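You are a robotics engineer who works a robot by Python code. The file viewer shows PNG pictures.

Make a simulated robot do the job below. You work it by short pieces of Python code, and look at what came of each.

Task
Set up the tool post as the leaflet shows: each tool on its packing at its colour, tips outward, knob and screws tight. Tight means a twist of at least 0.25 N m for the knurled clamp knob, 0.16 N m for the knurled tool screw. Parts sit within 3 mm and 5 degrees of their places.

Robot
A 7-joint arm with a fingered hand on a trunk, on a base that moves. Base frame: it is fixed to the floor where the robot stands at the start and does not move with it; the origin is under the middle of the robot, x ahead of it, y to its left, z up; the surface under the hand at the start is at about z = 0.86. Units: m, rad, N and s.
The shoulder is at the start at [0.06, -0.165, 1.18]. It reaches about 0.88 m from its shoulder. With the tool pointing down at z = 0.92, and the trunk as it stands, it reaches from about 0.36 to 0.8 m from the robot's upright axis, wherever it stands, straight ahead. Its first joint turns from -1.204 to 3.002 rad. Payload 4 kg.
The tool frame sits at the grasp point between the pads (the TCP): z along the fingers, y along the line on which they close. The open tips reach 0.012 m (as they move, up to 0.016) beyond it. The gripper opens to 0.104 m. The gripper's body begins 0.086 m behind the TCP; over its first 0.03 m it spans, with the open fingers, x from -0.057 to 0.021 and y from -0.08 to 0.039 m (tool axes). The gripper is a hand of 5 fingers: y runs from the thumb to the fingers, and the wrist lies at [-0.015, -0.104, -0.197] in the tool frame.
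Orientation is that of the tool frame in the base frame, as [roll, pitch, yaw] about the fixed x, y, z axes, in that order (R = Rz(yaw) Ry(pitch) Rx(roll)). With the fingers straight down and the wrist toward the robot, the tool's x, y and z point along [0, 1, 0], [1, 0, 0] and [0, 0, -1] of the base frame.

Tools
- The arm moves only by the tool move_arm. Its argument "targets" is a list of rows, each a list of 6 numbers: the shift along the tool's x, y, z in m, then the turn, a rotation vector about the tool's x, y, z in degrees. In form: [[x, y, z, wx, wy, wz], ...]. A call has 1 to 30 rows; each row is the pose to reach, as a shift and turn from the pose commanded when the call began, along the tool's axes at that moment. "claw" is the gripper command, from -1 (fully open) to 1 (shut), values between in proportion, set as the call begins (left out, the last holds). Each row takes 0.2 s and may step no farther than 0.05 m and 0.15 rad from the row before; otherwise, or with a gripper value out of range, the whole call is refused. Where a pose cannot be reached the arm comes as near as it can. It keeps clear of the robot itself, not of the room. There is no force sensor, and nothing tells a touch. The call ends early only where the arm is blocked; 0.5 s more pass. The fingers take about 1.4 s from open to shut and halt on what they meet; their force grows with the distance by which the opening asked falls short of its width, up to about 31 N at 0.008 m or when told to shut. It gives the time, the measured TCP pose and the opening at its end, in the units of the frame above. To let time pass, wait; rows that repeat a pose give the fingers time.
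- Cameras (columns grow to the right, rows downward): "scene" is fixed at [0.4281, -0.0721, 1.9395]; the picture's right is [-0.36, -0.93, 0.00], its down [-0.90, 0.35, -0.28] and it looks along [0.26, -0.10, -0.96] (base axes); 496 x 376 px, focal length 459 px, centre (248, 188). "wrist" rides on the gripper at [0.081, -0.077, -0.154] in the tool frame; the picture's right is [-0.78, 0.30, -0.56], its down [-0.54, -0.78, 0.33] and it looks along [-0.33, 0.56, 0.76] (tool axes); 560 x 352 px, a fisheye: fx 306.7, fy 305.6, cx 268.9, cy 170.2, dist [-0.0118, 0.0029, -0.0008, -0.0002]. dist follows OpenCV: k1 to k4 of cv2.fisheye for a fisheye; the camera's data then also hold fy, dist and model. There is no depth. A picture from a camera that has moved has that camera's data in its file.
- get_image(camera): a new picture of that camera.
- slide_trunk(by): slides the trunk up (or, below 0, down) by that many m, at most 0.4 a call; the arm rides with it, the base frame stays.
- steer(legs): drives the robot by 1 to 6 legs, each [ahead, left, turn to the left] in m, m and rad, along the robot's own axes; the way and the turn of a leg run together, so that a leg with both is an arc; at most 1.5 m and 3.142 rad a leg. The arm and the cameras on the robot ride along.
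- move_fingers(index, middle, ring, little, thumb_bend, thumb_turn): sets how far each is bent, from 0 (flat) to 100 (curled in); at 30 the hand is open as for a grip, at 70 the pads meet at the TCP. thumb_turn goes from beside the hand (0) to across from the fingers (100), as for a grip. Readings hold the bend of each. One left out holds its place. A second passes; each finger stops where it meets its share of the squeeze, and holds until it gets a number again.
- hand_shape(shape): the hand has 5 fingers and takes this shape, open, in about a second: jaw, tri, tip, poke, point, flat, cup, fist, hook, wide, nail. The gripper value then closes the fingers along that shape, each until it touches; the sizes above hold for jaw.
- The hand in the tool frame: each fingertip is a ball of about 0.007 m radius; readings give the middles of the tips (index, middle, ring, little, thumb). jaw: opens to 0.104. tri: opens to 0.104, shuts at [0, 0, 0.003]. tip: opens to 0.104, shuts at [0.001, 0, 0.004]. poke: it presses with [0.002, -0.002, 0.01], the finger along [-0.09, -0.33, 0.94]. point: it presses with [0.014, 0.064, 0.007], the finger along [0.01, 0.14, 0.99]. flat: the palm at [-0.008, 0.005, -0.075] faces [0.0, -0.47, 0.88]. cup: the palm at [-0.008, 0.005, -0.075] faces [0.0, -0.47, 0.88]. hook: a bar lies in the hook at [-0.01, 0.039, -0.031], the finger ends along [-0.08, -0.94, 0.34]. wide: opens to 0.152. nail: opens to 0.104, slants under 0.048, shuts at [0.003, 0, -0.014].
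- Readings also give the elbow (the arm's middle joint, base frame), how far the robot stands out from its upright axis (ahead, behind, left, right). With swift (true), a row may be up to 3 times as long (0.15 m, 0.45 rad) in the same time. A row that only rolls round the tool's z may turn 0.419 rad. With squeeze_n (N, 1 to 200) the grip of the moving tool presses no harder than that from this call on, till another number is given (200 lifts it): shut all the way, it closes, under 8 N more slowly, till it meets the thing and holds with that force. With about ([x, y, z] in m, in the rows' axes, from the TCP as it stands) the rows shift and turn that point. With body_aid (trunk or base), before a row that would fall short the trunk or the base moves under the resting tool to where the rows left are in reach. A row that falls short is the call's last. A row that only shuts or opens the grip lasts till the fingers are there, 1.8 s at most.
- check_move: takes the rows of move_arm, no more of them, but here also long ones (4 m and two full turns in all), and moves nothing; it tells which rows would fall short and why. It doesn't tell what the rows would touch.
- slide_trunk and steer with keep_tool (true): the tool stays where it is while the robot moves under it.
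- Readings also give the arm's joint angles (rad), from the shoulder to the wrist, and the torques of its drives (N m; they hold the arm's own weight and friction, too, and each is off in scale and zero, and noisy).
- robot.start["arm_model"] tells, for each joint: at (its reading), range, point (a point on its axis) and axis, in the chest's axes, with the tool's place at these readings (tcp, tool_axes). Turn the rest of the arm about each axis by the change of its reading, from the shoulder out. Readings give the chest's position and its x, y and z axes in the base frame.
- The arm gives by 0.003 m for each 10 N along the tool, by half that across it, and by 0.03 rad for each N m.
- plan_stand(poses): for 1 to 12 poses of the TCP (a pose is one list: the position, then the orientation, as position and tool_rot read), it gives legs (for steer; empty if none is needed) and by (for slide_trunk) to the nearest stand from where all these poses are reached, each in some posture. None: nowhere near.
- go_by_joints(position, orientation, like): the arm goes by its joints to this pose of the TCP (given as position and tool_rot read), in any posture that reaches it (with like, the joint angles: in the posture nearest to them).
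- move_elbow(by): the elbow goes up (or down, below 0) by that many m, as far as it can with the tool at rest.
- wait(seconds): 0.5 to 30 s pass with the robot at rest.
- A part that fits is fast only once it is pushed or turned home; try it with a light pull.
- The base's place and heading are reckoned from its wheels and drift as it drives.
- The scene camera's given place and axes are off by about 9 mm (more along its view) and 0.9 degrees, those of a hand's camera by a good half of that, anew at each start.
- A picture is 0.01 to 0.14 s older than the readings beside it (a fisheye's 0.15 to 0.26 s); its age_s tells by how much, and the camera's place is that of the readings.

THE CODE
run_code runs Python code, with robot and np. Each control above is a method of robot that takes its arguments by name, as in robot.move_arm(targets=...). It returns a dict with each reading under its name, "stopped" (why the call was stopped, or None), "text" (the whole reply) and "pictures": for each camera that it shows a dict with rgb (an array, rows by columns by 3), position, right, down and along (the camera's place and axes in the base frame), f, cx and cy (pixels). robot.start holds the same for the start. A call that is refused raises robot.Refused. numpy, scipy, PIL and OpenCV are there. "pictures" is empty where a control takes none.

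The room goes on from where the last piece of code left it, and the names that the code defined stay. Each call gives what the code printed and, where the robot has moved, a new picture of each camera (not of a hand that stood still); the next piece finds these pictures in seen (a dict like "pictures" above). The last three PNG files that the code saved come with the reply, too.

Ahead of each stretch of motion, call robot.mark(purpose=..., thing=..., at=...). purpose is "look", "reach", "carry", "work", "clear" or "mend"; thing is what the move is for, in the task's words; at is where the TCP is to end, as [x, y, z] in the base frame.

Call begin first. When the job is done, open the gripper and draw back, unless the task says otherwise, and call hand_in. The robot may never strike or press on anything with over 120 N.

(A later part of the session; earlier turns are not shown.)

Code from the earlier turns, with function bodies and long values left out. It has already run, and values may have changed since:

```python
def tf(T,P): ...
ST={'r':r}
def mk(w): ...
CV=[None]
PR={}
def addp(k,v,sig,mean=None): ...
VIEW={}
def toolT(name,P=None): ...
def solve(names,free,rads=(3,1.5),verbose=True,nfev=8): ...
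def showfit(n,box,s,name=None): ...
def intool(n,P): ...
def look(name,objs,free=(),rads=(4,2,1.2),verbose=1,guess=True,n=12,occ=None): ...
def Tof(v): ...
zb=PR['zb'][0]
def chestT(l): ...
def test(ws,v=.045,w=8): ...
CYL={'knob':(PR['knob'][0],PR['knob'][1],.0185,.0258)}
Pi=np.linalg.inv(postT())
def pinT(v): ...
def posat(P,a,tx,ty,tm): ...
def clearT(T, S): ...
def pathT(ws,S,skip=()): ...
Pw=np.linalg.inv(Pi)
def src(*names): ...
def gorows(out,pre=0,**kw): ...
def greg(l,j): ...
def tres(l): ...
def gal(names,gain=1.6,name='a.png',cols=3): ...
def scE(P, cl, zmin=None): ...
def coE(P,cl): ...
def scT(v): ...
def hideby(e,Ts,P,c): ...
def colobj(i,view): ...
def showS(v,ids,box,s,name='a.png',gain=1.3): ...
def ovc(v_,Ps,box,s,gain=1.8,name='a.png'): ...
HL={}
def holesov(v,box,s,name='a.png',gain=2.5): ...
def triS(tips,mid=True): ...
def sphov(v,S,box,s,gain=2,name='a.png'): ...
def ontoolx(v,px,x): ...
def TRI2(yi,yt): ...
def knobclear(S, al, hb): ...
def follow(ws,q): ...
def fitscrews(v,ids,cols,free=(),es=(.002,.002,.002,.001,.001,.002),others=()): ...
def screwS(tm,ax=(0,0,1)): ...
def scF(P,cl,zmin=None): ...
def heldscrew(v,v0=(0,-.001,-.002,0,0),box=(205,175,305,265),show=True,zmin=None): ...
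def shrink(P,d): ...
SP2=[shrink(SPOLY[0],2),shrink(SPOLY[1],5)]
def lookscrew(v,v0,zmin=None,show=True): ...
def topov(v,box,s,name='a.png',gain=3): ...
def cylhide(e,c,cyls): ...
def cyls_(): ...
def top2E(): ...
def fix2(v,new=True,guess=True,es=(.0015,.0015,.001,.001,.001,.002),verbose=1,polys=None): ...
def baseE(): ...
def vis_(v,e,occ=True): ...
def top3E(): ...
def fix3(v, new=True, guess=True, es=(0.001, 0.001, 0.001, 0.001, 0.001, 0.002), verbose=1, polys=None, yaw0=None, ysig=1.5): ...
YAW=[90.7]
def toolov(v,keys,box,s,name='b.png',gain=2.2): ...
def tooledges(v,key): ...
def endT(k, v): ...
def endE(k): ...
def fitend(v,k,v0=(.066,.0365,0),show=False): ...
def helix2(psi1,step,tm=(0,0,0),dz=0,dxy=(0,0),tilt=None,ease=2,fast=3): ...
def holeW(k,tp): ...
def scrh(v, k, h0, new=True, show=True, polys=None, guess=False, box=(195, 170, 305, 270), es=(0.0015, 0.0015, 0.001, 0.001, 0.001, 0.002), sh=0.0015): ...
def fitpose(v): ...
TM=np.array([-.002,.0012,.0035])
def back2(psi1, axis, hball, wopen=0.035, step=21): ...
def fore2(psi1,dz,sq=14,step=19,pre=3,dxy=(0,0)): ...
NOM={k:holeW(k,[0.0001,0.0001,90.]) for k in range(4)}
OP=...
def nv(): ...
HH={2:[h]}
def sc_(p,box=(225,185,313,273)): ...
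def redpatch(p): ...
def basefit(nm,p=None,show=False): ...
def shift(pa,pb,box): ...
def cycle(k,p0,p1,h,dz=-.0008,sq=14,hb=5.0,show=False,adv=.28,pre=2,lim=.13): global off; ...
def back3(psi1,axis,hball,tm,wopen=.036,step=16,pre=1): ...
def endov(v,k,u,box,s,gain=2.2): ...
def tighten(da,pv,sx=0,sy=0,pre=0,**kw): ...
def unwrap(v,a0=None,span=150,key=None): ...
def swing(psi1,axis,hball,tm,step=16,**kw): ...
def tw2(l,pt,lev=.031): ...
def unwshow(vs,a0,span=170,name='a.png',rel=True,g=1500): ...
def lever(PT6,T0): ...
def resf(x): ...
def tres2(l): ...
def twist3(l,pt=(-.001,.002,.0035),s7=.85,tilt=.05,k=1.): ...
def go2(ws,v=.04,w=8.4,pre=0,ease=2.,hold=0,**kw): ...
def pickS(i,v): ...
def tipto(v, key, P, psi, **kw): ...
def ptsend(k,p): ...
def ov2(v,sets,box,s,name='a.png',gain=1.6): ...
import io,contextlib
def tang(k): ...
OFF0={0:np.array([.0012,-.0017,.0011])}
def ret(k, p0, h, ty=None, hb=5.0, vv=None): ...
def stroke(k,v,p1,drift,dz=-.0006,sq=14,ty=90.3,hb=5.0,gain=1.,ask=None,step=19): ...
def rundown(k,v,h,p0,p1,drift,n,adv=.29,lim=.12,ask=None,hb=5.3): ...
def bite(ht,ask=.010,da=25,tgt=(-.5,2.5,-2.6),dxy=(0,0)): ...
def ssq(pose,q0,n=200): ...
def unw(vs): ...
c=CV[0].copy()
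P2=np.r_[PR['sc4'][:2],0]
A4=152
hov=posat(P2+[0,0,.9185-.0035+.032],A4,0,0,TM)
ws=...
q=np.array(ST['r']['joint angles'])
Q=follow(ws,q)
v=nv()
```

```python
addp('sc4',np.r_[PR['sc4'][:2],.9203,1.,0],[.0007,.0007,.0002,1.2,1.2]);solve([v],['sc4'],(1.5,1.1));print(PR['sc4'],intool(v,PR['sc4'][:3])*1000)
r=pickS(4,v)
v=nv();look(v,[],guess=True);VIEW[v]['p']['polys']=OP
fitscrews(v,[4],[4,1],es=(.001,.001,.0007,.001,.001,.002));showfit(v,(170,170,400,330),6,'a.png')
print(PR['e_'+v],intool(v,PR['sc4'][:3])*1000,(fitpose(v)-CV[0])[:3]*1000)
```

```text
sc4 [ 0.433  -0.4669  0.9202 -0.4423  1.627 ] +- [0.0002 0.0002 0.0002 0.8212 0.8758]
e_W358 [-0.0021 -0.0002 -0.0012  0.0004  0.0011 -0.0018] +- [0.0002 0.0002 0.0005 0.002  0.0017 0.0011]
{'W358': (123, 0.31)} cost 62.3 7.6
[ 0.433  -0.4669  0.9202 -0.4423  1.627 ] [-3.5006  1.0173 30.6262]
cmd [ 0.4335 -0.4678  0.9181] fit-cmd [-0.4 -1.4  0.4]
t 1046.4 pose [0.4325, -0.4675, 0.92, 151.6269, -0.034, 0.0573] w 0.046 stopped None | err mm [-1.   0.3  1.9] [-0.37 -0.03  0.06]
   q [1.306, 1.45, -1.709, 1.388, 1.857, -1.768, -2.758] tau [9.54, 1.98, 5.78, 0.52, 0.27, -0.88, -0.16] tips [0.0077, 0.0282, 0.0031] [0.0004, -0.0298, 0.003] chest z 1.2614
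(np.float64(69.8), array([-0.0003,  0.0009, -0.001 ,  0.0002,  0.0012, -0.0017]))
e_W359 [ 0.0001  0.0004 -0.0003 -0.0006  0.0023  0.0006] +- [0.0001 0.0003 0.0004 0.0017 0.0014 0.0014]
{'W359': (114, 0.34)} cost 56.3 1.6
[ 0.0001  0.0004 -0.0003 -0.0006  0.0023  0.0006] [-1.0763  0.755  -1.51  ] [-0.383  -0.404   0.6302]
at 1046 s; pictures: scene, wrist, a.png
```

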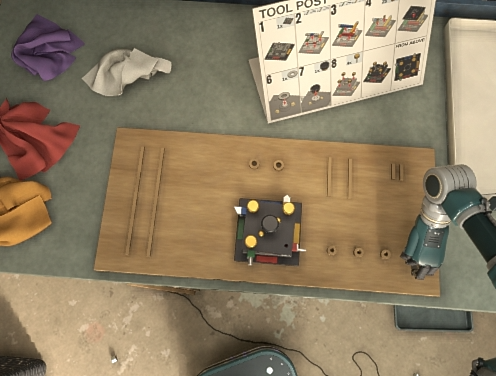

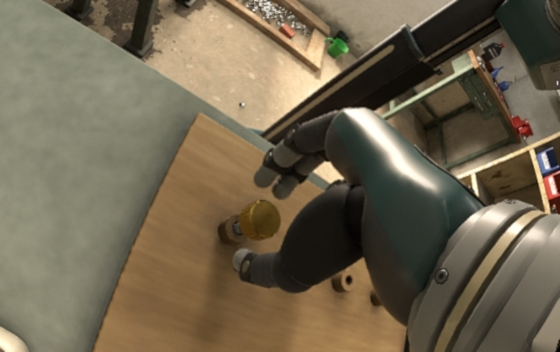

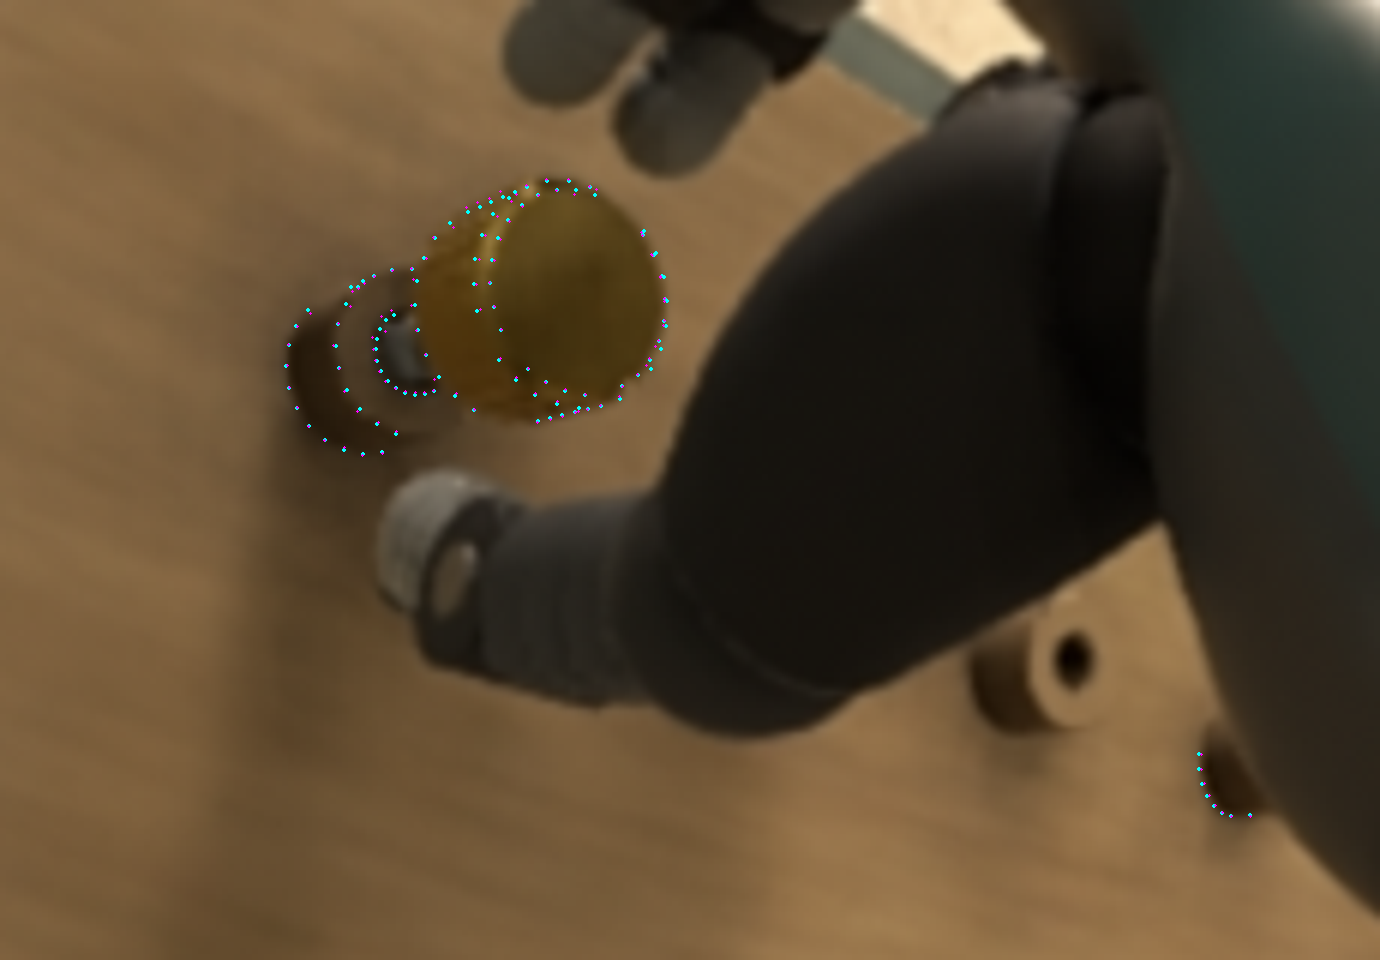

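```python
r=gorows(np.array([CV[0]]*5),claw=1,squeeze_n=16)
print((np.array(r['fingertips'])[[0,1,4]]*1000).round(1).tolist())
CYL.pop('s4')
v=nv();look(v,[],guess=True);VIEW[v]['p']['polys']=SP2
fitscrews(v,[],[4,1],es=(.001,.001,.0005,.001,.001,.002));key=heldscrew(v,(-.002,.001,-.0015,0,0));print(PR[key])
c=CV[0].copy();H=holeW(3,[.0001,.0002,86.8]);print(H)
hv=posat(H+[0,0,.010],173,0,0,np.array([-.0025,.001,.0492]));print(hv)
ws=[(c[:3]+[0,0,.024],c[3]),(c[:3]+[.04,.07,.055],c[3]+6),((.535,-.26,1.003),170),(np.array(hv[0])+[-.003,-.008,.009],173),hv]
S=np.r_[TRI2(17,17),screwS(np.array([-.002,0,.0493]))];pathT(ws,S)
q=np.array(ST['r']['joint angles']);Ci=np.linalg.inv(chestT(ST['r']))
Q=follow(ws,q);print(Q[::3].round(2),Q[-1].round(2));test(ws,.04,8.4)
```

```text
t 1048.9 pose [0.4329, -0.4674, 0.92, 151.6269, -0.034, -0.0] w 0.0173 stopped None | err mm [-0.6  0.4  1.9] [-0.37 -0.03 -0.  ]
   q [1.306, 1.45, -1.709, 1.388, 1.857, -1.768, -2.758] tau [9.97, 2.53, 5.84, 0.85, 0.25, -0.95, -0.12] tips [0.0094, 0.012, 0.0028] [-0.0002, -0.02, 0.003] chest z 1.2614
[[9.4, 12.0, 2.8], [-9.2, 12.4, 3.8], [-0.2, -20.0, 3.0]]
(np.float64(26.8), array([-0.0004,  0.0002, -0.0002, -0.0007,  0.0023,  0.0004]))
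e_W360 [-0.0003  0.0001 -0.001   0.0003  0.0021  0.0014] +- [0.0002 0.0003 0.0007 0.002  0.0018 0.0014]
{'W360': (45, 0.28)} cost 17.5 2.1
(np.float64(28.7), array([-0.0021, -0.0001, -0.0006, -0.4971,  0.3447]))
hsW360 [-0.0008 -0.0008 -0.0013 -1.4042 -1.4649] +- [0.0003 0.0004 0.0007 0.3206 0.2784]
e_W360 [-0.0003  0.0001 -0.0011  0.0003  0.0021  0.0014] +- [0.0002 0.0003 0.0007 0.002  0.0018 0.0014]
{'W360': (105, 0.3)} cost 42.4 3.7
tip in tool [-2.1  0.4 49.4] post [ -33.7 -335.5   -0.9]
[-0.0008 -0.0008 -0.0013 -1.4042 -1.4649]
[ 0.5552 -0.1972  0.9313]
(array([ 0.5559, -0.1998,  0.9905]), 173, 0, 0)
{'co4': (-4.0, 0.0, 79), 'board': (0.3, 0.0, 79), 'table': (9.3, 0.0, 79), 'top': (10.1, 0.99, 79), 'knob': (17.3, 0.99, 42), 'co3': (26.0, 0.19, 79)}
[[ 1.31  1.44 -1.71  1.37  1.85 -1.78 -2.78  0.  ]
 [ 1.43  1.44 -1.74  1.46  1.86 -1.85 -2.7   0.  ]
 [ 1.62  1.36 -1.9   1.54  1.92 -1.85 -2.6   0.  ]
 [ 1.72  1.25 -1.99  1.61  1.98 -1.82 -2.52  0.  ]
 [ 1.76  1.11 -2.02  1.64  2.04 -1.79 -2.46  0.  ]
 [ 1.75  0.97 -2.01  1.63  2.09 -1.76 -2.41  0.  ]
 [ 1.71  0.88 -1.98  1.61  2.1  -1.73 -2.38  0.  ]] [ 1.71  0.88 -1.98  1.61  2.1  -1.73 -2.38  0.  ]
11 every row is in reach
fingertips at the last pose, as now bent (base frame): [[0.542, -0.206, 0.988], [0.543, -0.189, 0.987], [0.563, -0.175, 1.056], [0.565, -0.164, 1.061], [0.574, -0.202, 0.989]]
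at 1052 s; pictures: scene, wrist, a.png
```

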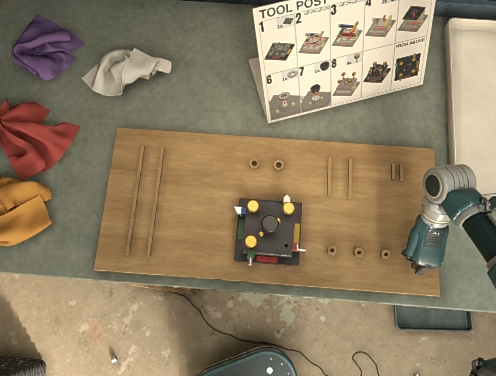

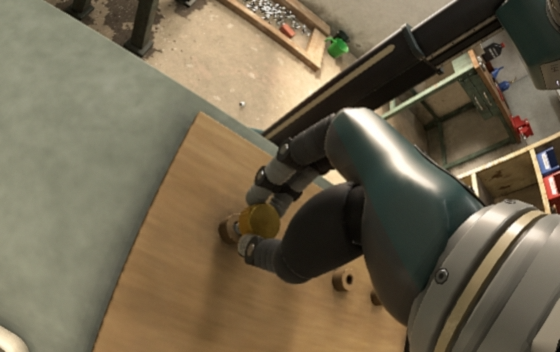

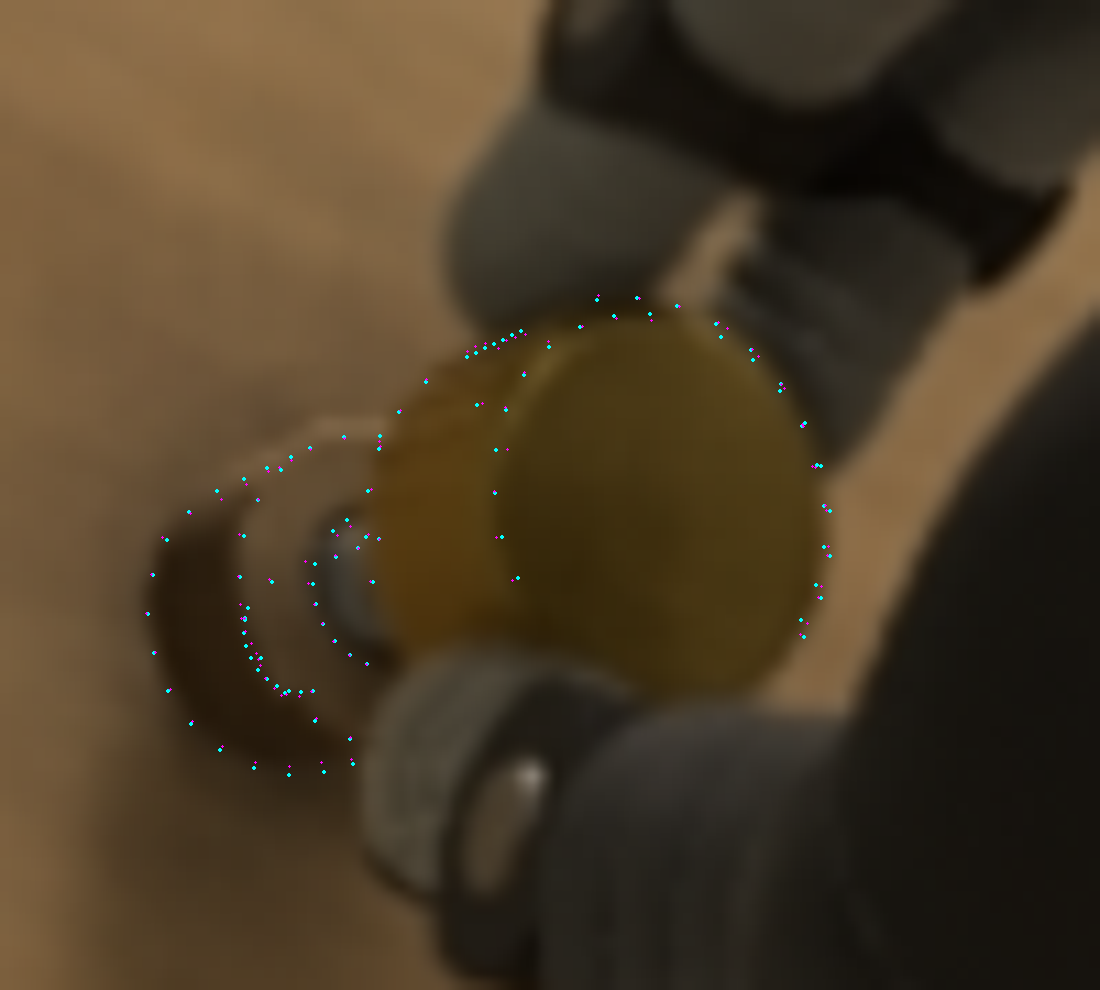

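```python
robot.mark(purpose='carry',thing='knurled tool screw',at=[float(x) for x in hv[0]])
r=go2(ws,v=[.012,.035,.04,.03,.012],w=8.)
v=nv();YAW[0]=86.8;tp=fix3(v,guess=False,polys=SP2,es=(.003,.003,.003,.001,.001,.002));key=heldscrew(v,(-.001,-.0005,-.0015,-1,-1.));print(PR[key],PR[tp],PR['e_'+v])
H=holeW(3,PR[tp]);print('hole post',(tf(Pi,H)*1000).round(1));showfit(v,(30,100,330,352),4,'b.png')
```

```text
t 1055.2 pose [0.555, -0.1984, 0.9905, 172.7117, 0.0913, -0.0573] w 0.016 stopped None | err mm [-0.9  1.4 -0. ] [-0.29  0.09 -0.06]
   q [1.504, 0.922, -1.681, 1.625, 1.991, -1.85, -2.292] tau [17.99, -0.91, 6.5, 2.05, 0.43, -0.61, -0.11] tips [0.0073, 0.0118, 0.0031] [-0.0002, -0.02, 0.003] chest z 1.2602
tpW361 [-0.0005  0.0001 87.1974] +- [0.0002 0.0002 0.2292]
e_W361 [ 0.001  -0.0015  0.0001 -0.0006 -0.0003  0.0001] +- [0.0002 0.0002 0.0004 0.0019 0.0018 0.0017]
{'W361': (86, 0.18)} cost 22.9 3.0
(np.float64(36.7), array([-0.0017, -0.001 , -0.0013, -3.4192,  0.6468]))
hsW361 [-0.0013 -0.001  -0.001  -3.4383  0.1636] +- [0.0004 0.0005 0.0007 0.3194 0.2463]
e_W361 [ 0.001  -0.0015  0.0001 -0.0005 -0.0005 -0.0001] +- [0.0002 0.0002 0.0003 0.0018 0.0017 0.0016]
{'W361': (141, 0.2)} cost 49.0 2.3
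tip in tool [-1.1  2.  49.6] post [-38.2 -40.3  71.3]
[-0.0013 -0.001  -0.001  -3.4383  0.1636] [-0.0005  0.0001 87.1974] [ 0.001  -0.0015  0.0001 -0.0005 -0.0005 -0.0001]
hole post [-39.  -40.3  61.8]
at 1055 s; pictures: scene, wrist, a.png, b.png
```

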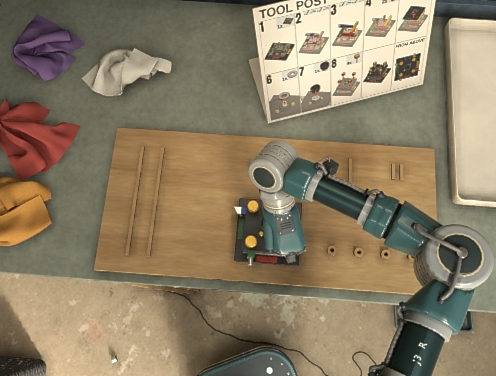

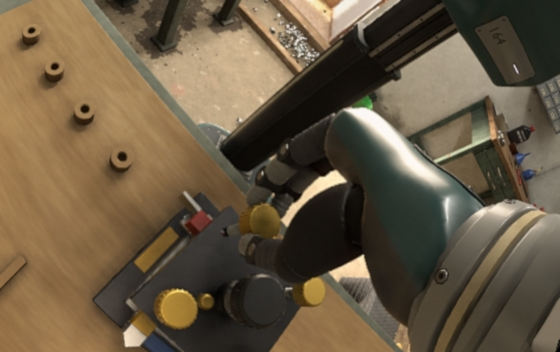

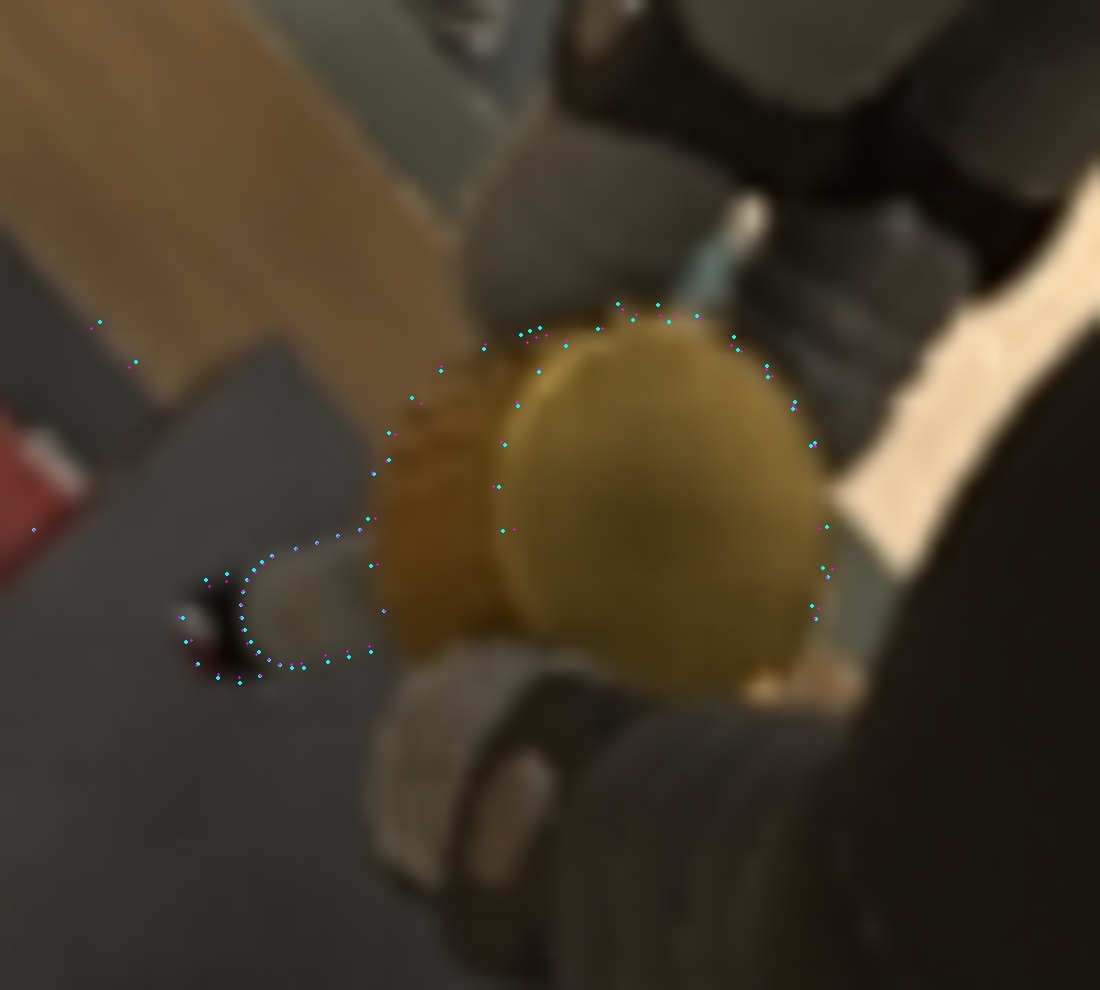

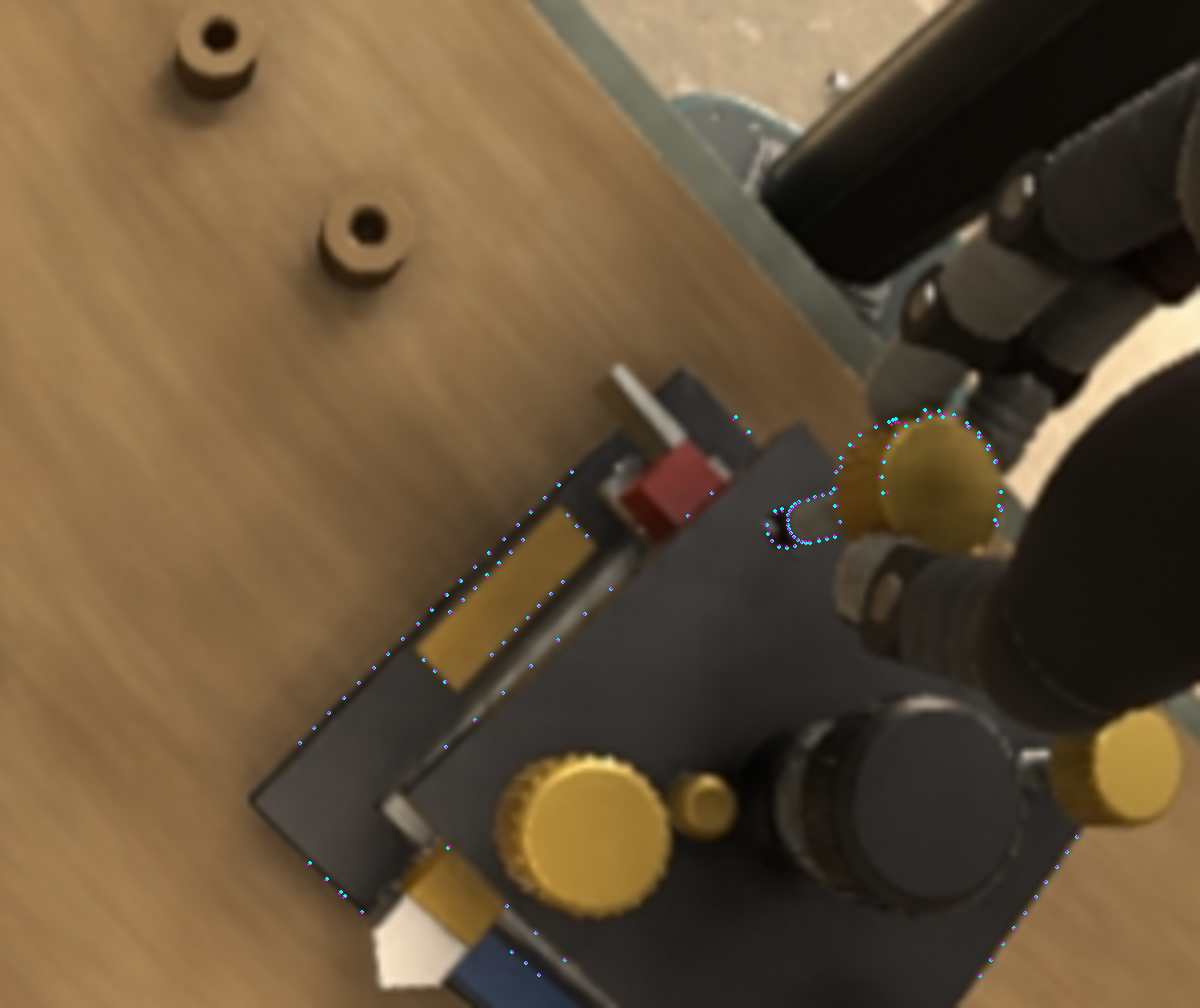

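```python
PR[key][:3]+=np.array([.0002,-.0002,-.0004])
u=tipto(v,key,H+[0,0,.002],173);print(u,fitpose(v)-CV[0])
r=go2([(u[:3],u[3],u[4],u[5])],v=.006,w=2,ease=1.5)
k0=PR[key].copy();v=nv();YAW[0]=87.;tp=fix3(v,guess=True,polys=SP2);key=heldscrew(v,k0,zmin=-.052);print(PR[key],PR[tp],PR['e_'+v])
H=holeW(3,PR[tp]);print('hole post',(tf(Pi,H)*1000).round(1),'axis',(Pi@toolT(v)@pinT(PR[key]))[:3,2].round(3),'tip w/ k0',(tf(Pi@toolT(v)@pinT(k0),[0,0,-PR['SS'][0]])*1000).round(1))
```

```text
[  0.5521  -0.1989   0.9826 173.       3.4305  -0.1169] [ 0.0014  0.0006 -0.0001 -0.1267  0.0078 -0.0467]
t 1056.3 pose [0.551, -0.1984, 0.9825, 172.8264, 3.3571, 0.0] w 0.016 stopped None | err mm [-1.1  0.5 -0.1] [-0.17 -0.07  0.12]
   q [1.496, 0.953, -1.679, 1.688, 1.946, -1.798, -2.274] tau [17.39, -0.33, 6.6, 1.9, 0.47, -0.59, -0.12] tips [0.0073, 0.0118, 0.0031] [-0.0002, -0.02, 0.003] chest z 1.2602
tpW362 [-0.0004  0.0001 86.9676] +- [0.0003 0.0002 0.2197]
e_W362 [ 0.0005 -0.0005  0.0005  0.     -0.0002 -0.0001] +- [0.0002 0.0002 0.0004 0.0019 0.0018 0.0017]
{'W362': (86, 0.19)} cost 25.4 1.2
(np.float64(40.1), array([-0.0014, -0.0017, -0.0013, -4.5805,  0.4488]))
hsW362 [-0.0021 -0.0017 -0.0011 -4.3738  1.3577] +- [0.0004 0.0004 0.0007 0.2905 0.2515]
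e_W362 [-0.0001 -0.0003  0.0004 -0.0009 -0.0012 -0.0005] +- [0.0002 0.0002 0.0003 0.0018 0.0016 0.0015]
{'W362': (156, 0.18)} cost 49.0 1.4
tip in tool [-0.9  2.1 49.5] post [-38.7 -41.2  63.9]
[-0.0021 -0.0017 -0.0011 -4.3738  1.3577] [-0.0004  0.0001 86.9676] [-0.0001 -0.0003  0.0004 -0.0009 -0.0012 -0.0005]
hole post [-39.  -40.1  61.8] axis [0.011 0.029 1.   ] tip w/ k0 [-38.4 -41.1  64.1]
at 1056 s; pictures: scene, wrist, a.png
```

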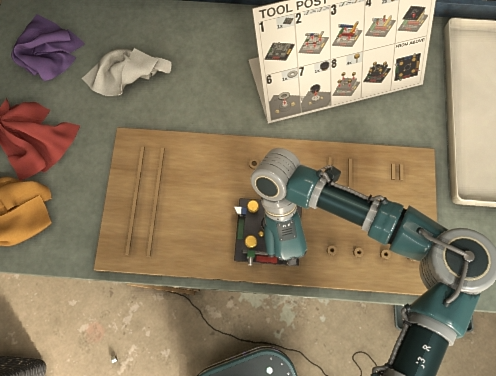

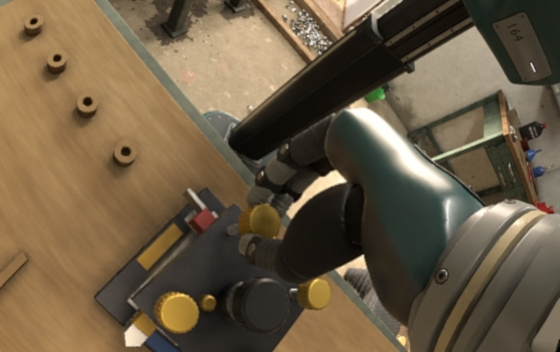

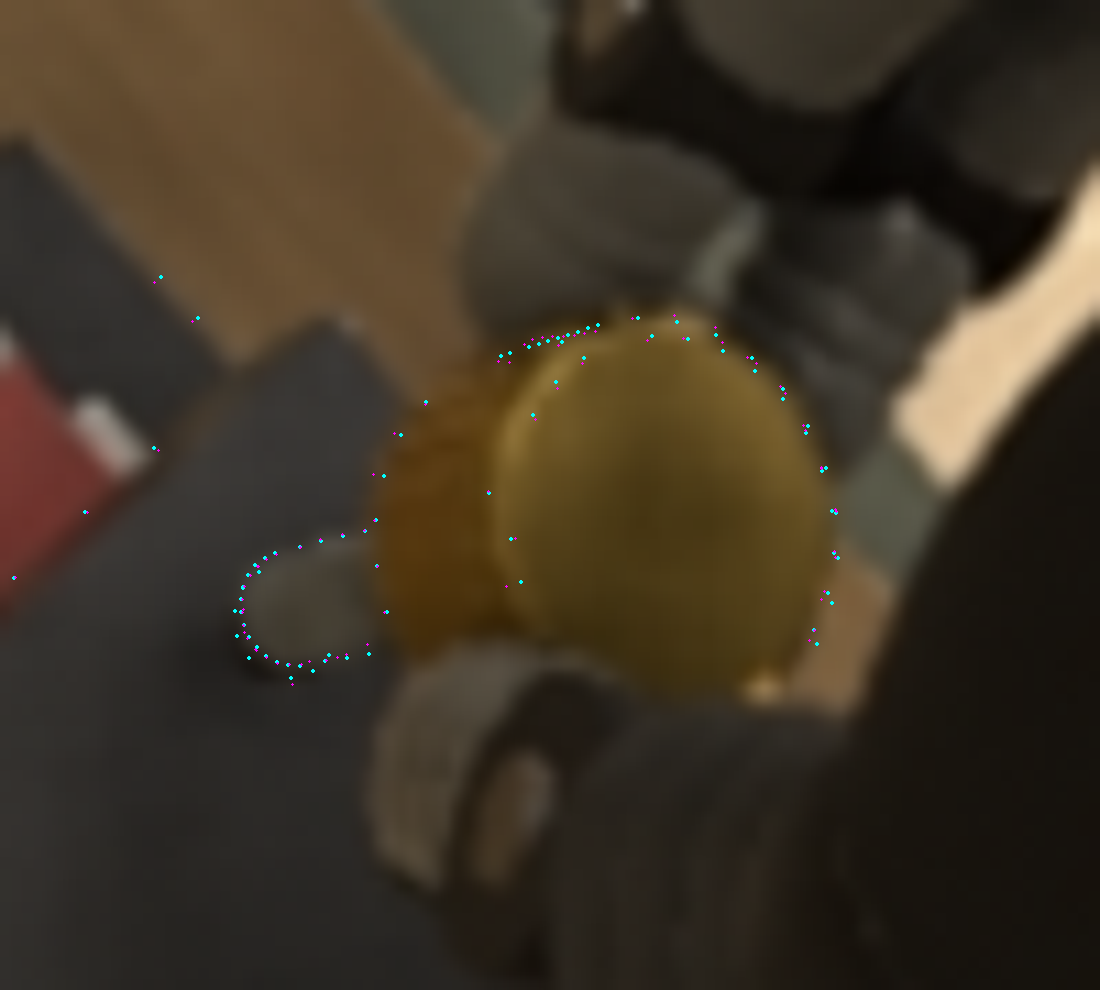

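```python
c=CV[0].copy();d=Pw[:3,:3]@np.array([-.4,1.0,0])/1000
r=go2([(c[:3]+d+[0,0,-.0005],*c[3:]),(c[:3]+d+[0,0,-.008],*c[3:])],v=[.001,.002],ease=1.)
print(twist3(r)[0].round(2),(np.array(r['fingertips'])[[0,1,4]]*1000).round(1).tolist())
v=nv();tp=fix3(v,guess=True,polys=SP2);key=heldscrew(v,k0,zmin=-.043);print(PR[key],PR[tp],PR['e_'+v])
H=holeW(3,PR[tp]);print('hole post',(tf(Pi,H)*1000).round(1),'axis',(Pi@toolT(v)@pinT(PR[key]))[:3,2].round(3),'head',(tf(Pi@toolT(v)@pinT(PR[key]),[0,0,0])*1000).round(1))
```

```text
t 1057.9 pose [0.5507, -0.1971, 0.9752, 172.8264, 3.3571, 0.0] w 0.0157 stopped None | err mm [-1.4  0.7  0.6] [-0.17 -0.07  0.12]
   q [1.482, 0.949, -1.681, 1.684, 1.937, -1.785, -2.278] tau [17.28, -0.45, 6.65, 1.41, 0.32, -0.49, -0.15] tips [0.0086, 0.0118, 0.0042] [-0.0002, -0.02, 0.003] chest z 1.2602
[ 0.18 -0.84  0.42 -0.01 -0.02 -0.01] [[8.6, 11.8, 4.2], [-9.2, 12.4, 3.8], [-0.2, -20.0, 3.0]]
tpW363 [-0.0001  0.0001 87.0953] +- [0.0002 0.0002 0.2075]
e_W363 [ 0.0019 -0.0009  0.0009 -0.0002  0.      0.0002] +- [0.0002 0.0002 0.0003 0.0019 0.0018 0.0016]
{'W363': (88, 0.11)} cost 20.9 2.6
(np.float64(32.8), array([-0.001 , -0.0015, -0.0012, -3.6103,  0.7494]))
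hsW363 [-0.0009 -0.0024 -0.0016 -6.8862 -0.6357] +- [0.0004 0.0005 0.0007 0.7801 0.8603]
e_W363 [ 0.0019 -0.0009  0.0009 -0.0003  0.0001  0.0002] +- [0.0002 0.0002 0.0003 0.0018 0.0016 0.0015]
{'W363': (129, 0.2)} cost 44.2 3.5
tip in tool [-1.5  3.7 48.8] post [-40.5 -40.2  57.2]
[-0.0009 -0.0024 -0.0016 -6.8862 -0.6357] [-0.0001  0.0001 87.0953] [ 0.0019 -0.0009  0.0009 -0.0003  0.0001  0.0002]
hole post [-38.7 -40.2  61.8] axis [0.065 0.01  0.998] head [-37.1 -39.7 107.8]
at 1058 s; pictures: scene, wrist, a.png
```

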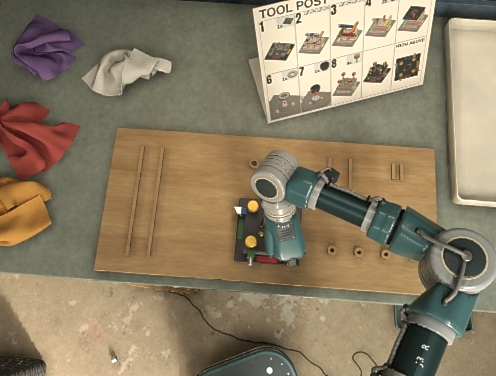

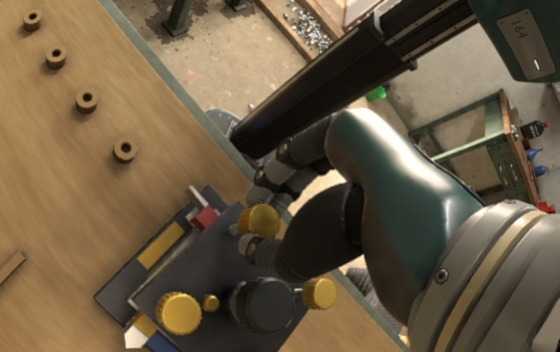

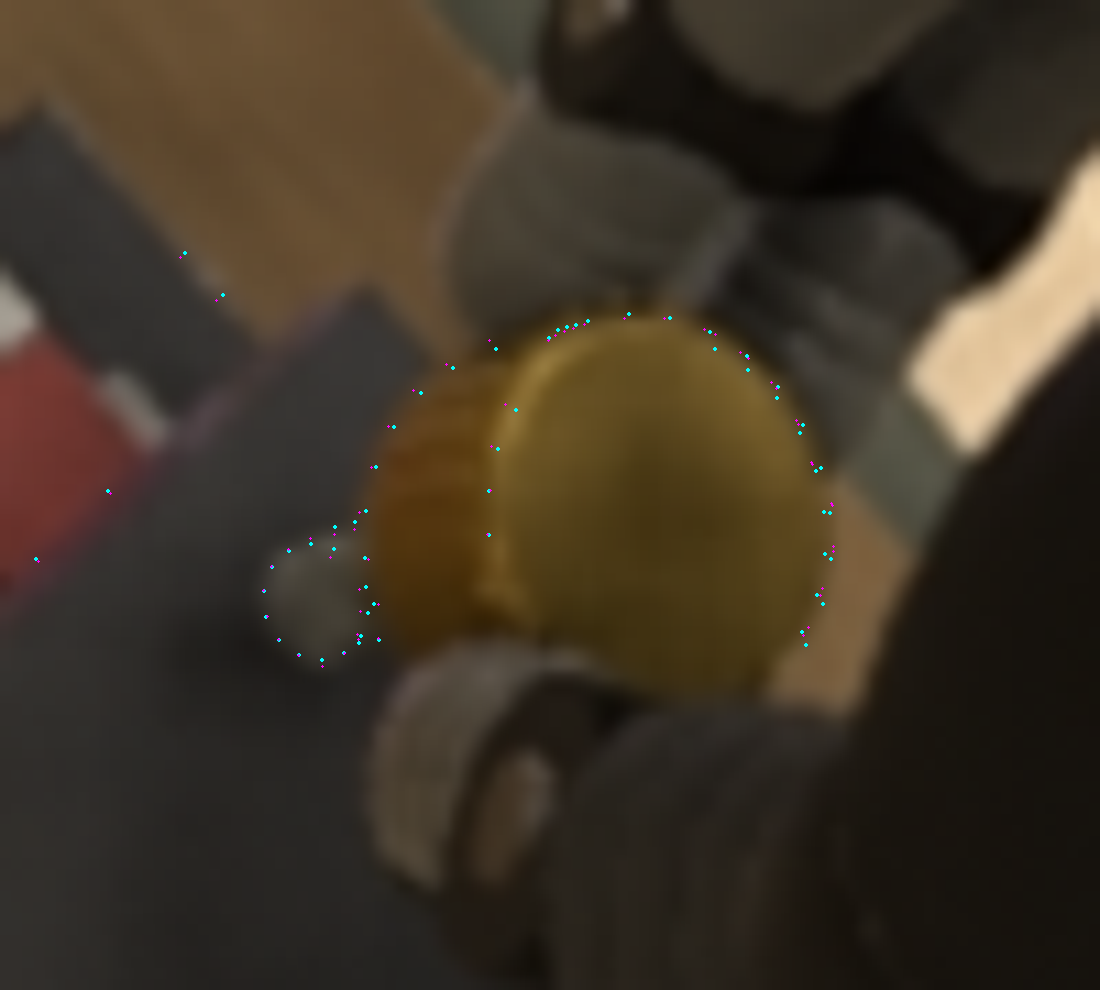

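```python
c=CV[0].copy();d=Pw[:3,:3]@np.array([-.7,-.3,0])/1000
tm=np.array([-.0011,-.001,.0035])
r=go2([(c[:3]+d+[0,0,-.006],*c[3:])],v=.0015,ease=1.);print(twist3(r,pt=tm)[0].round(2))
v=nv();h=scrh(v,3,101.7,polys=SP2,guess=True,show=False);f0=fitpose(v)-CV[0];print(f0)
robot.mark(purpose='work',thing='knurled tool screw',at=[float(x) for x in CV[0][:3]])
r=gorows(helix2(68,8.4,tm,dz=-.0015,dxy=np.array([.0005,.001])+.0015*tang(3),fast=1))
print(twist3(r,pt=tm)[0].round(2),(np.array(r['fingertips'])[[0,1,4]]*1000).round(1).tolist())
v=nv();h=scrh(v,3,101.,polys=SP2,guess=False,es=(.002,.002,.0015,.001,.001,.002));f1=fitpose(v)-CV[0];print(f1)
```

```text
t 1059.1 pose [0.5506, -0.1968, 0.9698, 172.8264, 3.3571, 0.0] w 0.0155 stopped None | err mm [-0.8  1.   1.2] [-0.17 -0.07  0.12]
   q [1.47, 0.948, -1.684, 1.682, 1.929, -1.775, -2.279] tau [18.31, -0.49, 6.78, 2.6, 0.54, -0.81, -0.08] tips [0.0086, 0.0118, 0.0042] [-0.0002, -0.02, 0.003] chest z 1.2602
[-0.09  0.45 -1.95  0.01  0.01  0.03]
W364 head top h 101.7 plate [-0.2  0. ] 87.01 off hole [-0.  -0.2] cem 30.3 n 40 e [ 1.3 -0.3 -0.4] head in tool [-0.7 -1.5 -1.7]
[ 0.002  -0.0004  0.0008 -0.0702 -0.2337  0.1285]
t 1062.4 pose [0.5524, -0.1958, 0.9684, 67.5012, 3.2425, -0.172] w 0.0155 stopped None | err mm [-0.9 -0.1  1.3] [-0.5  -0.19 -0.06]
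   q [1.326, 1.375, -1.587, 1.995, 1.806, -0.881, -0.735] tau [10.02, 2.1, 6.05, 3.16, 0.18, 0.02, -0.06] tips [0.0086, 0.0118, 0.0042] [-0.0003, -0.0195, 0.0033] chest z 1.2643
[ 1.52 -2.04  1.64  0.01 -0.02  0.08] [[8.6, 11.8, 4.2], [-9.2, 13.3, 2.8], [-0.3, -19.5, 3.3]]
W365 head top h 101.3 plate [ 0.2 -0.2] 87.52 off hole [-0.2 -0.2] cem 38.3 n 54 e [ 1.3 -0.3 -0.7] head in tool [-1.  -1.2 -1.9]
[ 0.0014 -0.0013  0.0018 -0.0879 -0.2209 -0.0724]
at 1062 s; pictures: scene, wrist, a.png
```

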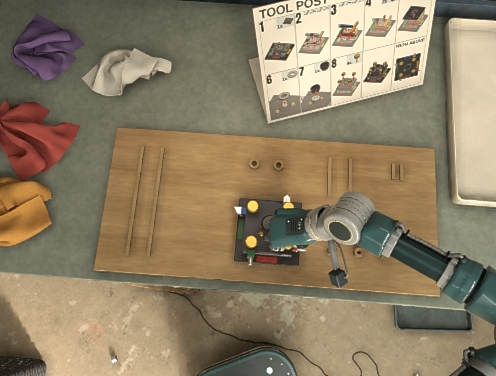

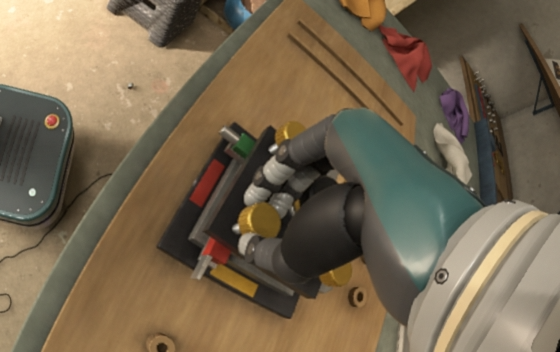

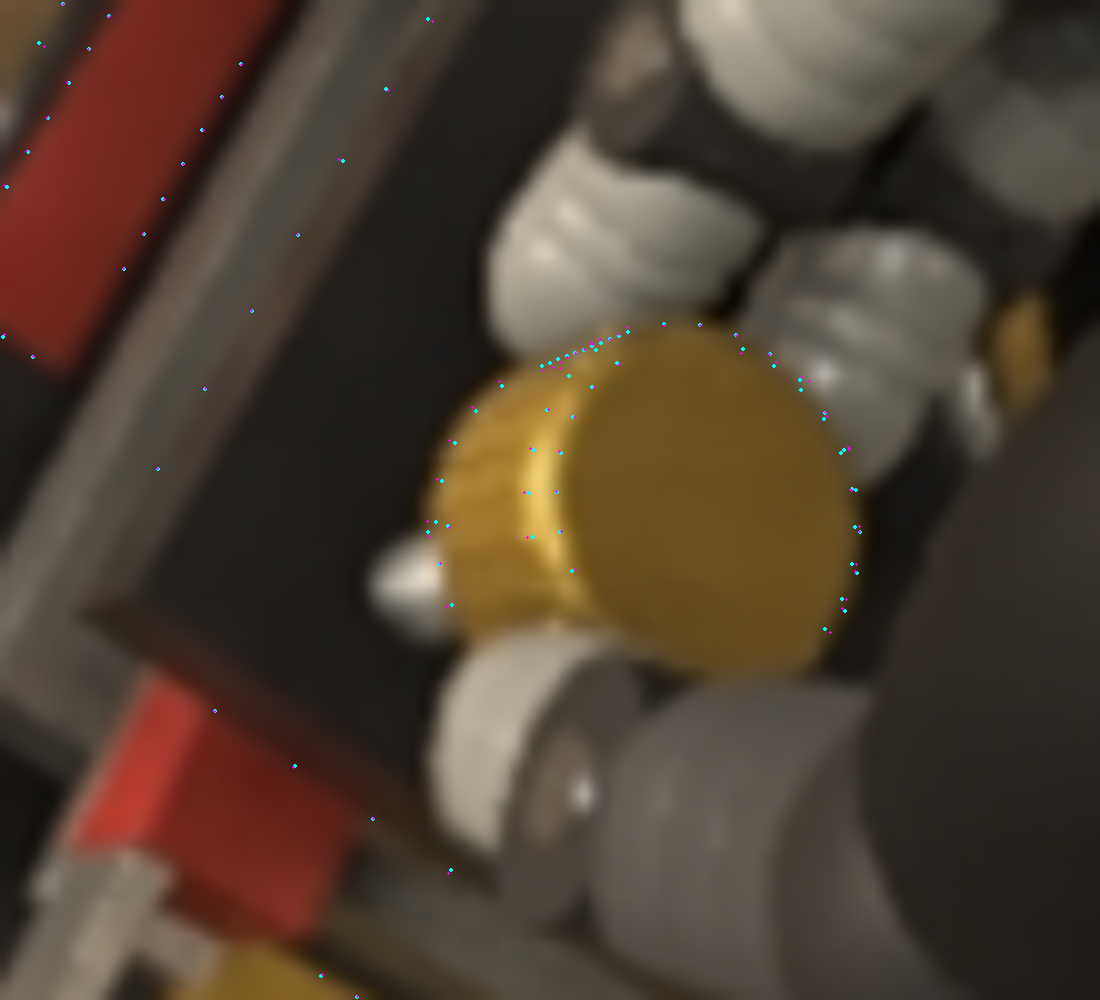

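```python
OFF0[3]=np.array([.002,-.0004,.0008]);HH[3]=[]
v,h=ret(3,173,101.2,hb=5.3)
v,h=rundown(3,v,101.2,173,68,(.0006,.0009),4);print(h,HH[3])
```

```text
W366 head top h 101.2 plate [-0.6  0. ] 88.14 off hole [ 0.6 -0.4] cem 35.8 n 80 e [2.  0.5 0.2] head in tool [-1.2  1.6 -1.5]
     fit-cmd [ 2.7 -0.2  1.1]
t 1068.2 twist -0.01 F [-2.6 -2.  -1.1] w 0.0175 tips [[9.2, 12.4, 3.8], [-8.6, 17.4, 4.1], [1.7, -17.6, 1.5]] shift [-0.5 -0.7 -0.3] corr [ 0.7 -1.6] q2 1.407
W367 head top h 100.9 plate [-0.4 -0.1] 89.49 off hole [ 0.2 -0.5] cem 35.9 n 76 e [ 1.8  0.1 -0.3] head in tool [-2.3  2.  -1.5]
     fit-cmd [ 2.4 -0.4  1.2]
t 1073.7 twist 0.08 F [-1.3 -3.1 -2.8] w 0.0174 tips [[9.0, 13.1, 3.8], [-9.3, 17.0, 4.1], [0.2, -15.7, 2.2]] shift [-0.8  0.4 -0.3] corr [ 0.3 -0.7] q2 1.405
W368 head top h 100.9 plate [-0.4 -0.2] 89.92 off hole [ 0.6 -0.3] cem 33.1 n 78 e [2.2 0.2 1.2] head in tool [-1.8  1.4 -2. ]
     fit-cmd [ 2.4 -0.2  1.1]
t 1079.3 twist 0.01 F [-2.9 -0.3 -1. ] w 0.0183 tips [[9.1, 12.3, 2.6], [-9.6, 17.3, 4.7], [0.0, -17.0, 3.6]] shift [-0.2 -0.2  0.2] corr [ 0.2 -0.4] q2 1.405
W369 head top h 99.9 plate [-0.4 -0.1] 90.34 off hole [ 0.3 -0.4] cem 34.7 n 78 e [ 1.5 -0.3  0.4] head in tool [-1.2  1.6 -1.1]
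     fit-cmd [2.5 0.  1.2]
t 1084.9 twist -0.00 F [-1.7 -2.  -2.3] w 0.0181 tips [[9.4, 13.4, 4.4], [-9.5, 16.4, 3.6], [0.1, -15.9, 1.1]] shift [-0.4 -0.7 -0.7] corr [ 0.1 -0.1] q2 1.41
W370 head top h 101.9 plate [ 0.5 -0.1] 91.05 off hole [-0.3 -0.6] cem 29.3 n 75 e [ 0.3 -0.9 -0.4] head in tool [-0.7 -1.  -4.4]
     fit-cmd [ 0.7 -0.2  0.5]
100.54664340816389 [101.2, 100.9, 100.9, 99.9, 101.9]
at 1088 s; pictures: scene, wrist, a.png
```

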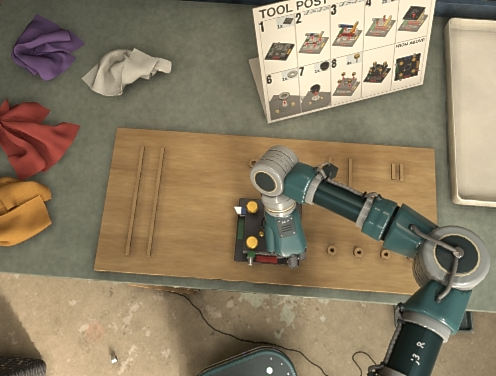

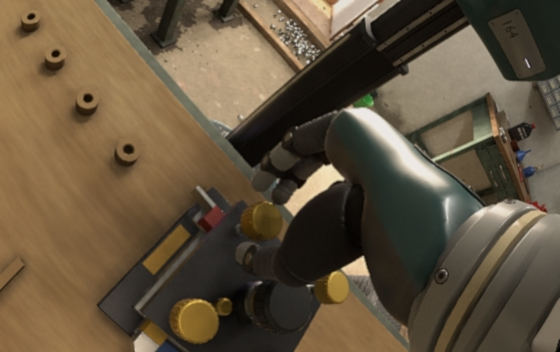

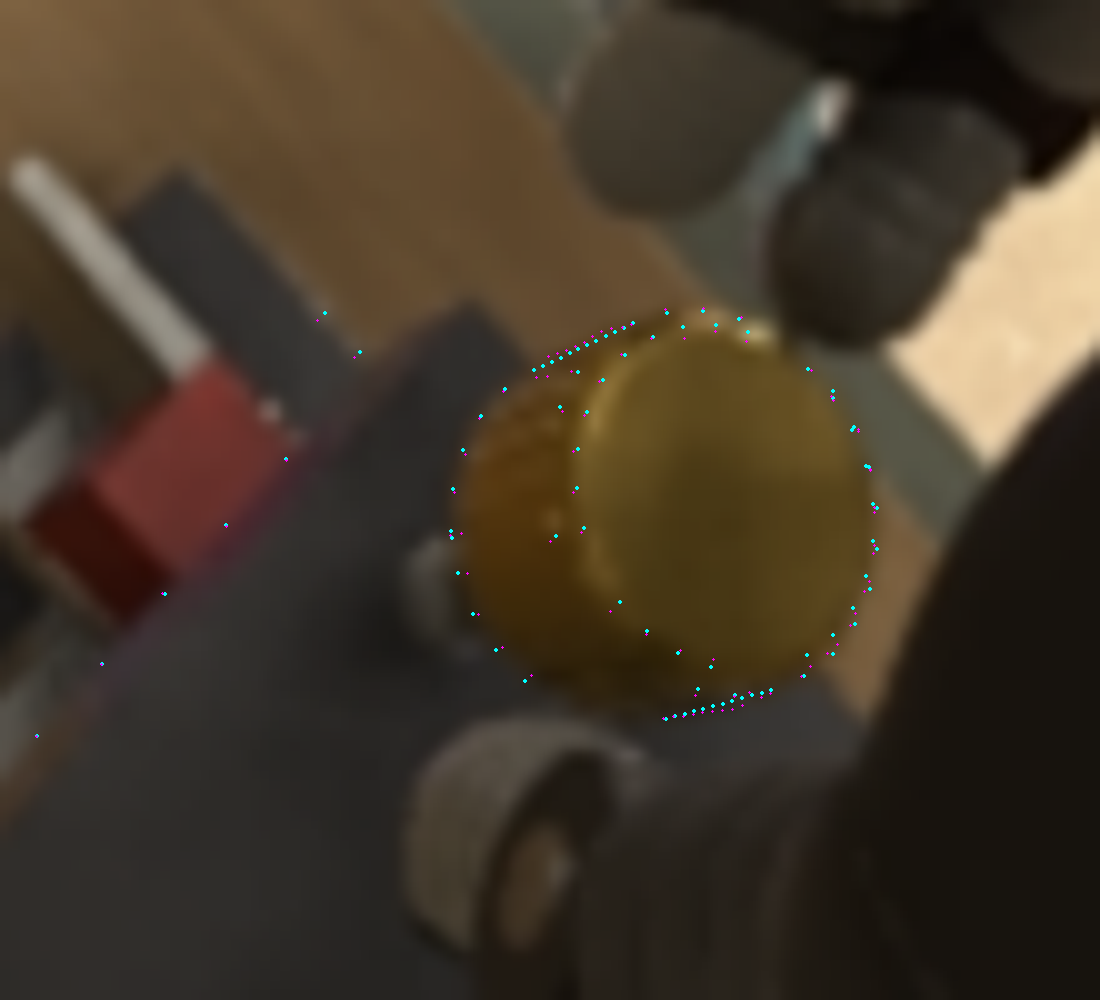

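```python
def refit(v,k,h,o):
    d=(fitpose(v)-CV[0])[:3];PR['e_'+v][:3]+=o-d;YAW[0]=90.3
    return scrh(v,k,h,new=False,polys=OP,show=False,es=(.0004,.0004,.0004,.0005,.0005,.001),sh=.0006)
OFF0[3]=np.array([.0024,-.0002,.0011])
h2=refit(v,3,99.9,OFF0[3]);print((fitpose(v)-CV[0])[:3]*1000)
def ret(k,p0,h,ty=None,hb=5.0,vv=None):
    ax=HL[k][:2] if ty is None else holeW(k,[.0001,.0001,ty])[:2];o=OFF0[k]
    with contextlib.redirect_stdout(io.StringIO()) as f: r=back2(p0,ax-o[:2],h-hb-o[2]*1000)
    if 'short' in f.getvalue() or r['stopped']: print(f.getvalue());raise Exception('stopped')
    v=nv();look(v,[],guess=False);d=(fitpose(v)-CV[0])[:3];PR['e_'+v][:3]+=o-d
    h2=scrh(v,k,h,new=False,polys=OP,show=True,es=(.0007,.0007,.0005,.0005,.0005,.001),sh=.0008);d=(fitpose(v)-CV[0])[:3];OFF0[k]=.8*o+.2*d;print('     fit-cmd',(d*1000).round(1))
    HH.setdefault(k,[]).append(round(float(h2),1));return v,h2
```

```text
W370 head top h 100.4 plate [-0.5 -0. ] 90.84 off hole [ 0.3 -0.6] cem 34.2 n 72 e [ 1.1 -1.3 -0.1] head in tool [-1.6  0.3 -2.6]
[ 1.4892 -0.583   0.8031]
at 1088 s; pictures: none, as the robot has not moved
```

```python
v,h=rundown(3,v,100.,173,68,(.0006,.0009),4);print(h,HH[3])
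```

```text
t 1090.5 twist 0.07 F [-3.3  0.2 -1.6] w 0.0183 tips [[8.4, 13.1, 4.5], [-8.8, 16.2, 4.0], [-0.2, -16.6, 1.5]] shift [ 0.8 -0.5  0.8] corr [-0.   0.1] q2 1.401
W371 head top h 98.5 plate [-0.4 -0.1] 90.16 off hole [ 0.2 -0.3] cem 33.1 n 76 e [1.8 0.1 1.1] head in tool [-1.9  1.4  1. ]
     fit-cmd [ 2.2 -0.2  2.6]
t 1096.3 twist 0.04 F [-1.6 -1.   1.4] w 0.0164 tips [[8.3, 11.4, 4.6], [-10.2, 15.2, 4.1], [0.4, -16.2, 3.3]] shift [-0.2 -0.1 -1. ] corr [ 0.1 -0.2] q2 1.405
W372 head top h 99.0 plate [-0.3  0.1] 90.5 off hole [ 0.3 -0.2] cem 37.5 n 77 e [ 2.1 -1.1  0.1] head in tool [-1.6  1.3 -3. ]
     fit-cmd [ 2.4 -0.1  0.1]
t 1101.9 twist 0.10 F [-1.9 -1.9 -1.7] w 0.0166 tips [[8.6, 11.1, 4.1], [-8.7, 15.9, 4.4], [-0.3, -16.9, 1.3]] shift [-0.1 -0.3  1. ] corr [ 0.  -0.1] q2 1.407
W373 head top h 98.3 plate [-0.1  0.2] 90.67 off hole [ 0.1 -0.1] cem 30.8 n 75 e [1.5 0.6 0.8] head in tool [-1.1  1.5 -1.5]
     fit-cmd [2.8 0.4 1. ]
t 1107.5 twist 0.06 F [-4.8 -0.7 -1.9] w 0.0183 tips [[8.6, 11.7, 4.3], [-8.7, 17.5, 3.3], [1.2, -16.1, 2.1]] shift [-0.4 -0.9 -0.3] corr [-0.1  0.1] q2 1.407
W374 head top h 98.5 plate [-0.3  0. ] 91.94 off hole [ 0.2 -0.5] cem 38.0 n 76 e [2.4 0.3 0.3] head in tool [ 0.5 -0.3 -2.2]
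     fit-cmd [1.8 0.8 0.9]
98.37134069452927 [101.2, 100.9, 100.9, 99.9, 101.9, 98.5, 99.0, 98.3, 98.5]
at 1110 s; pictures: scene, wrist, a.png
```

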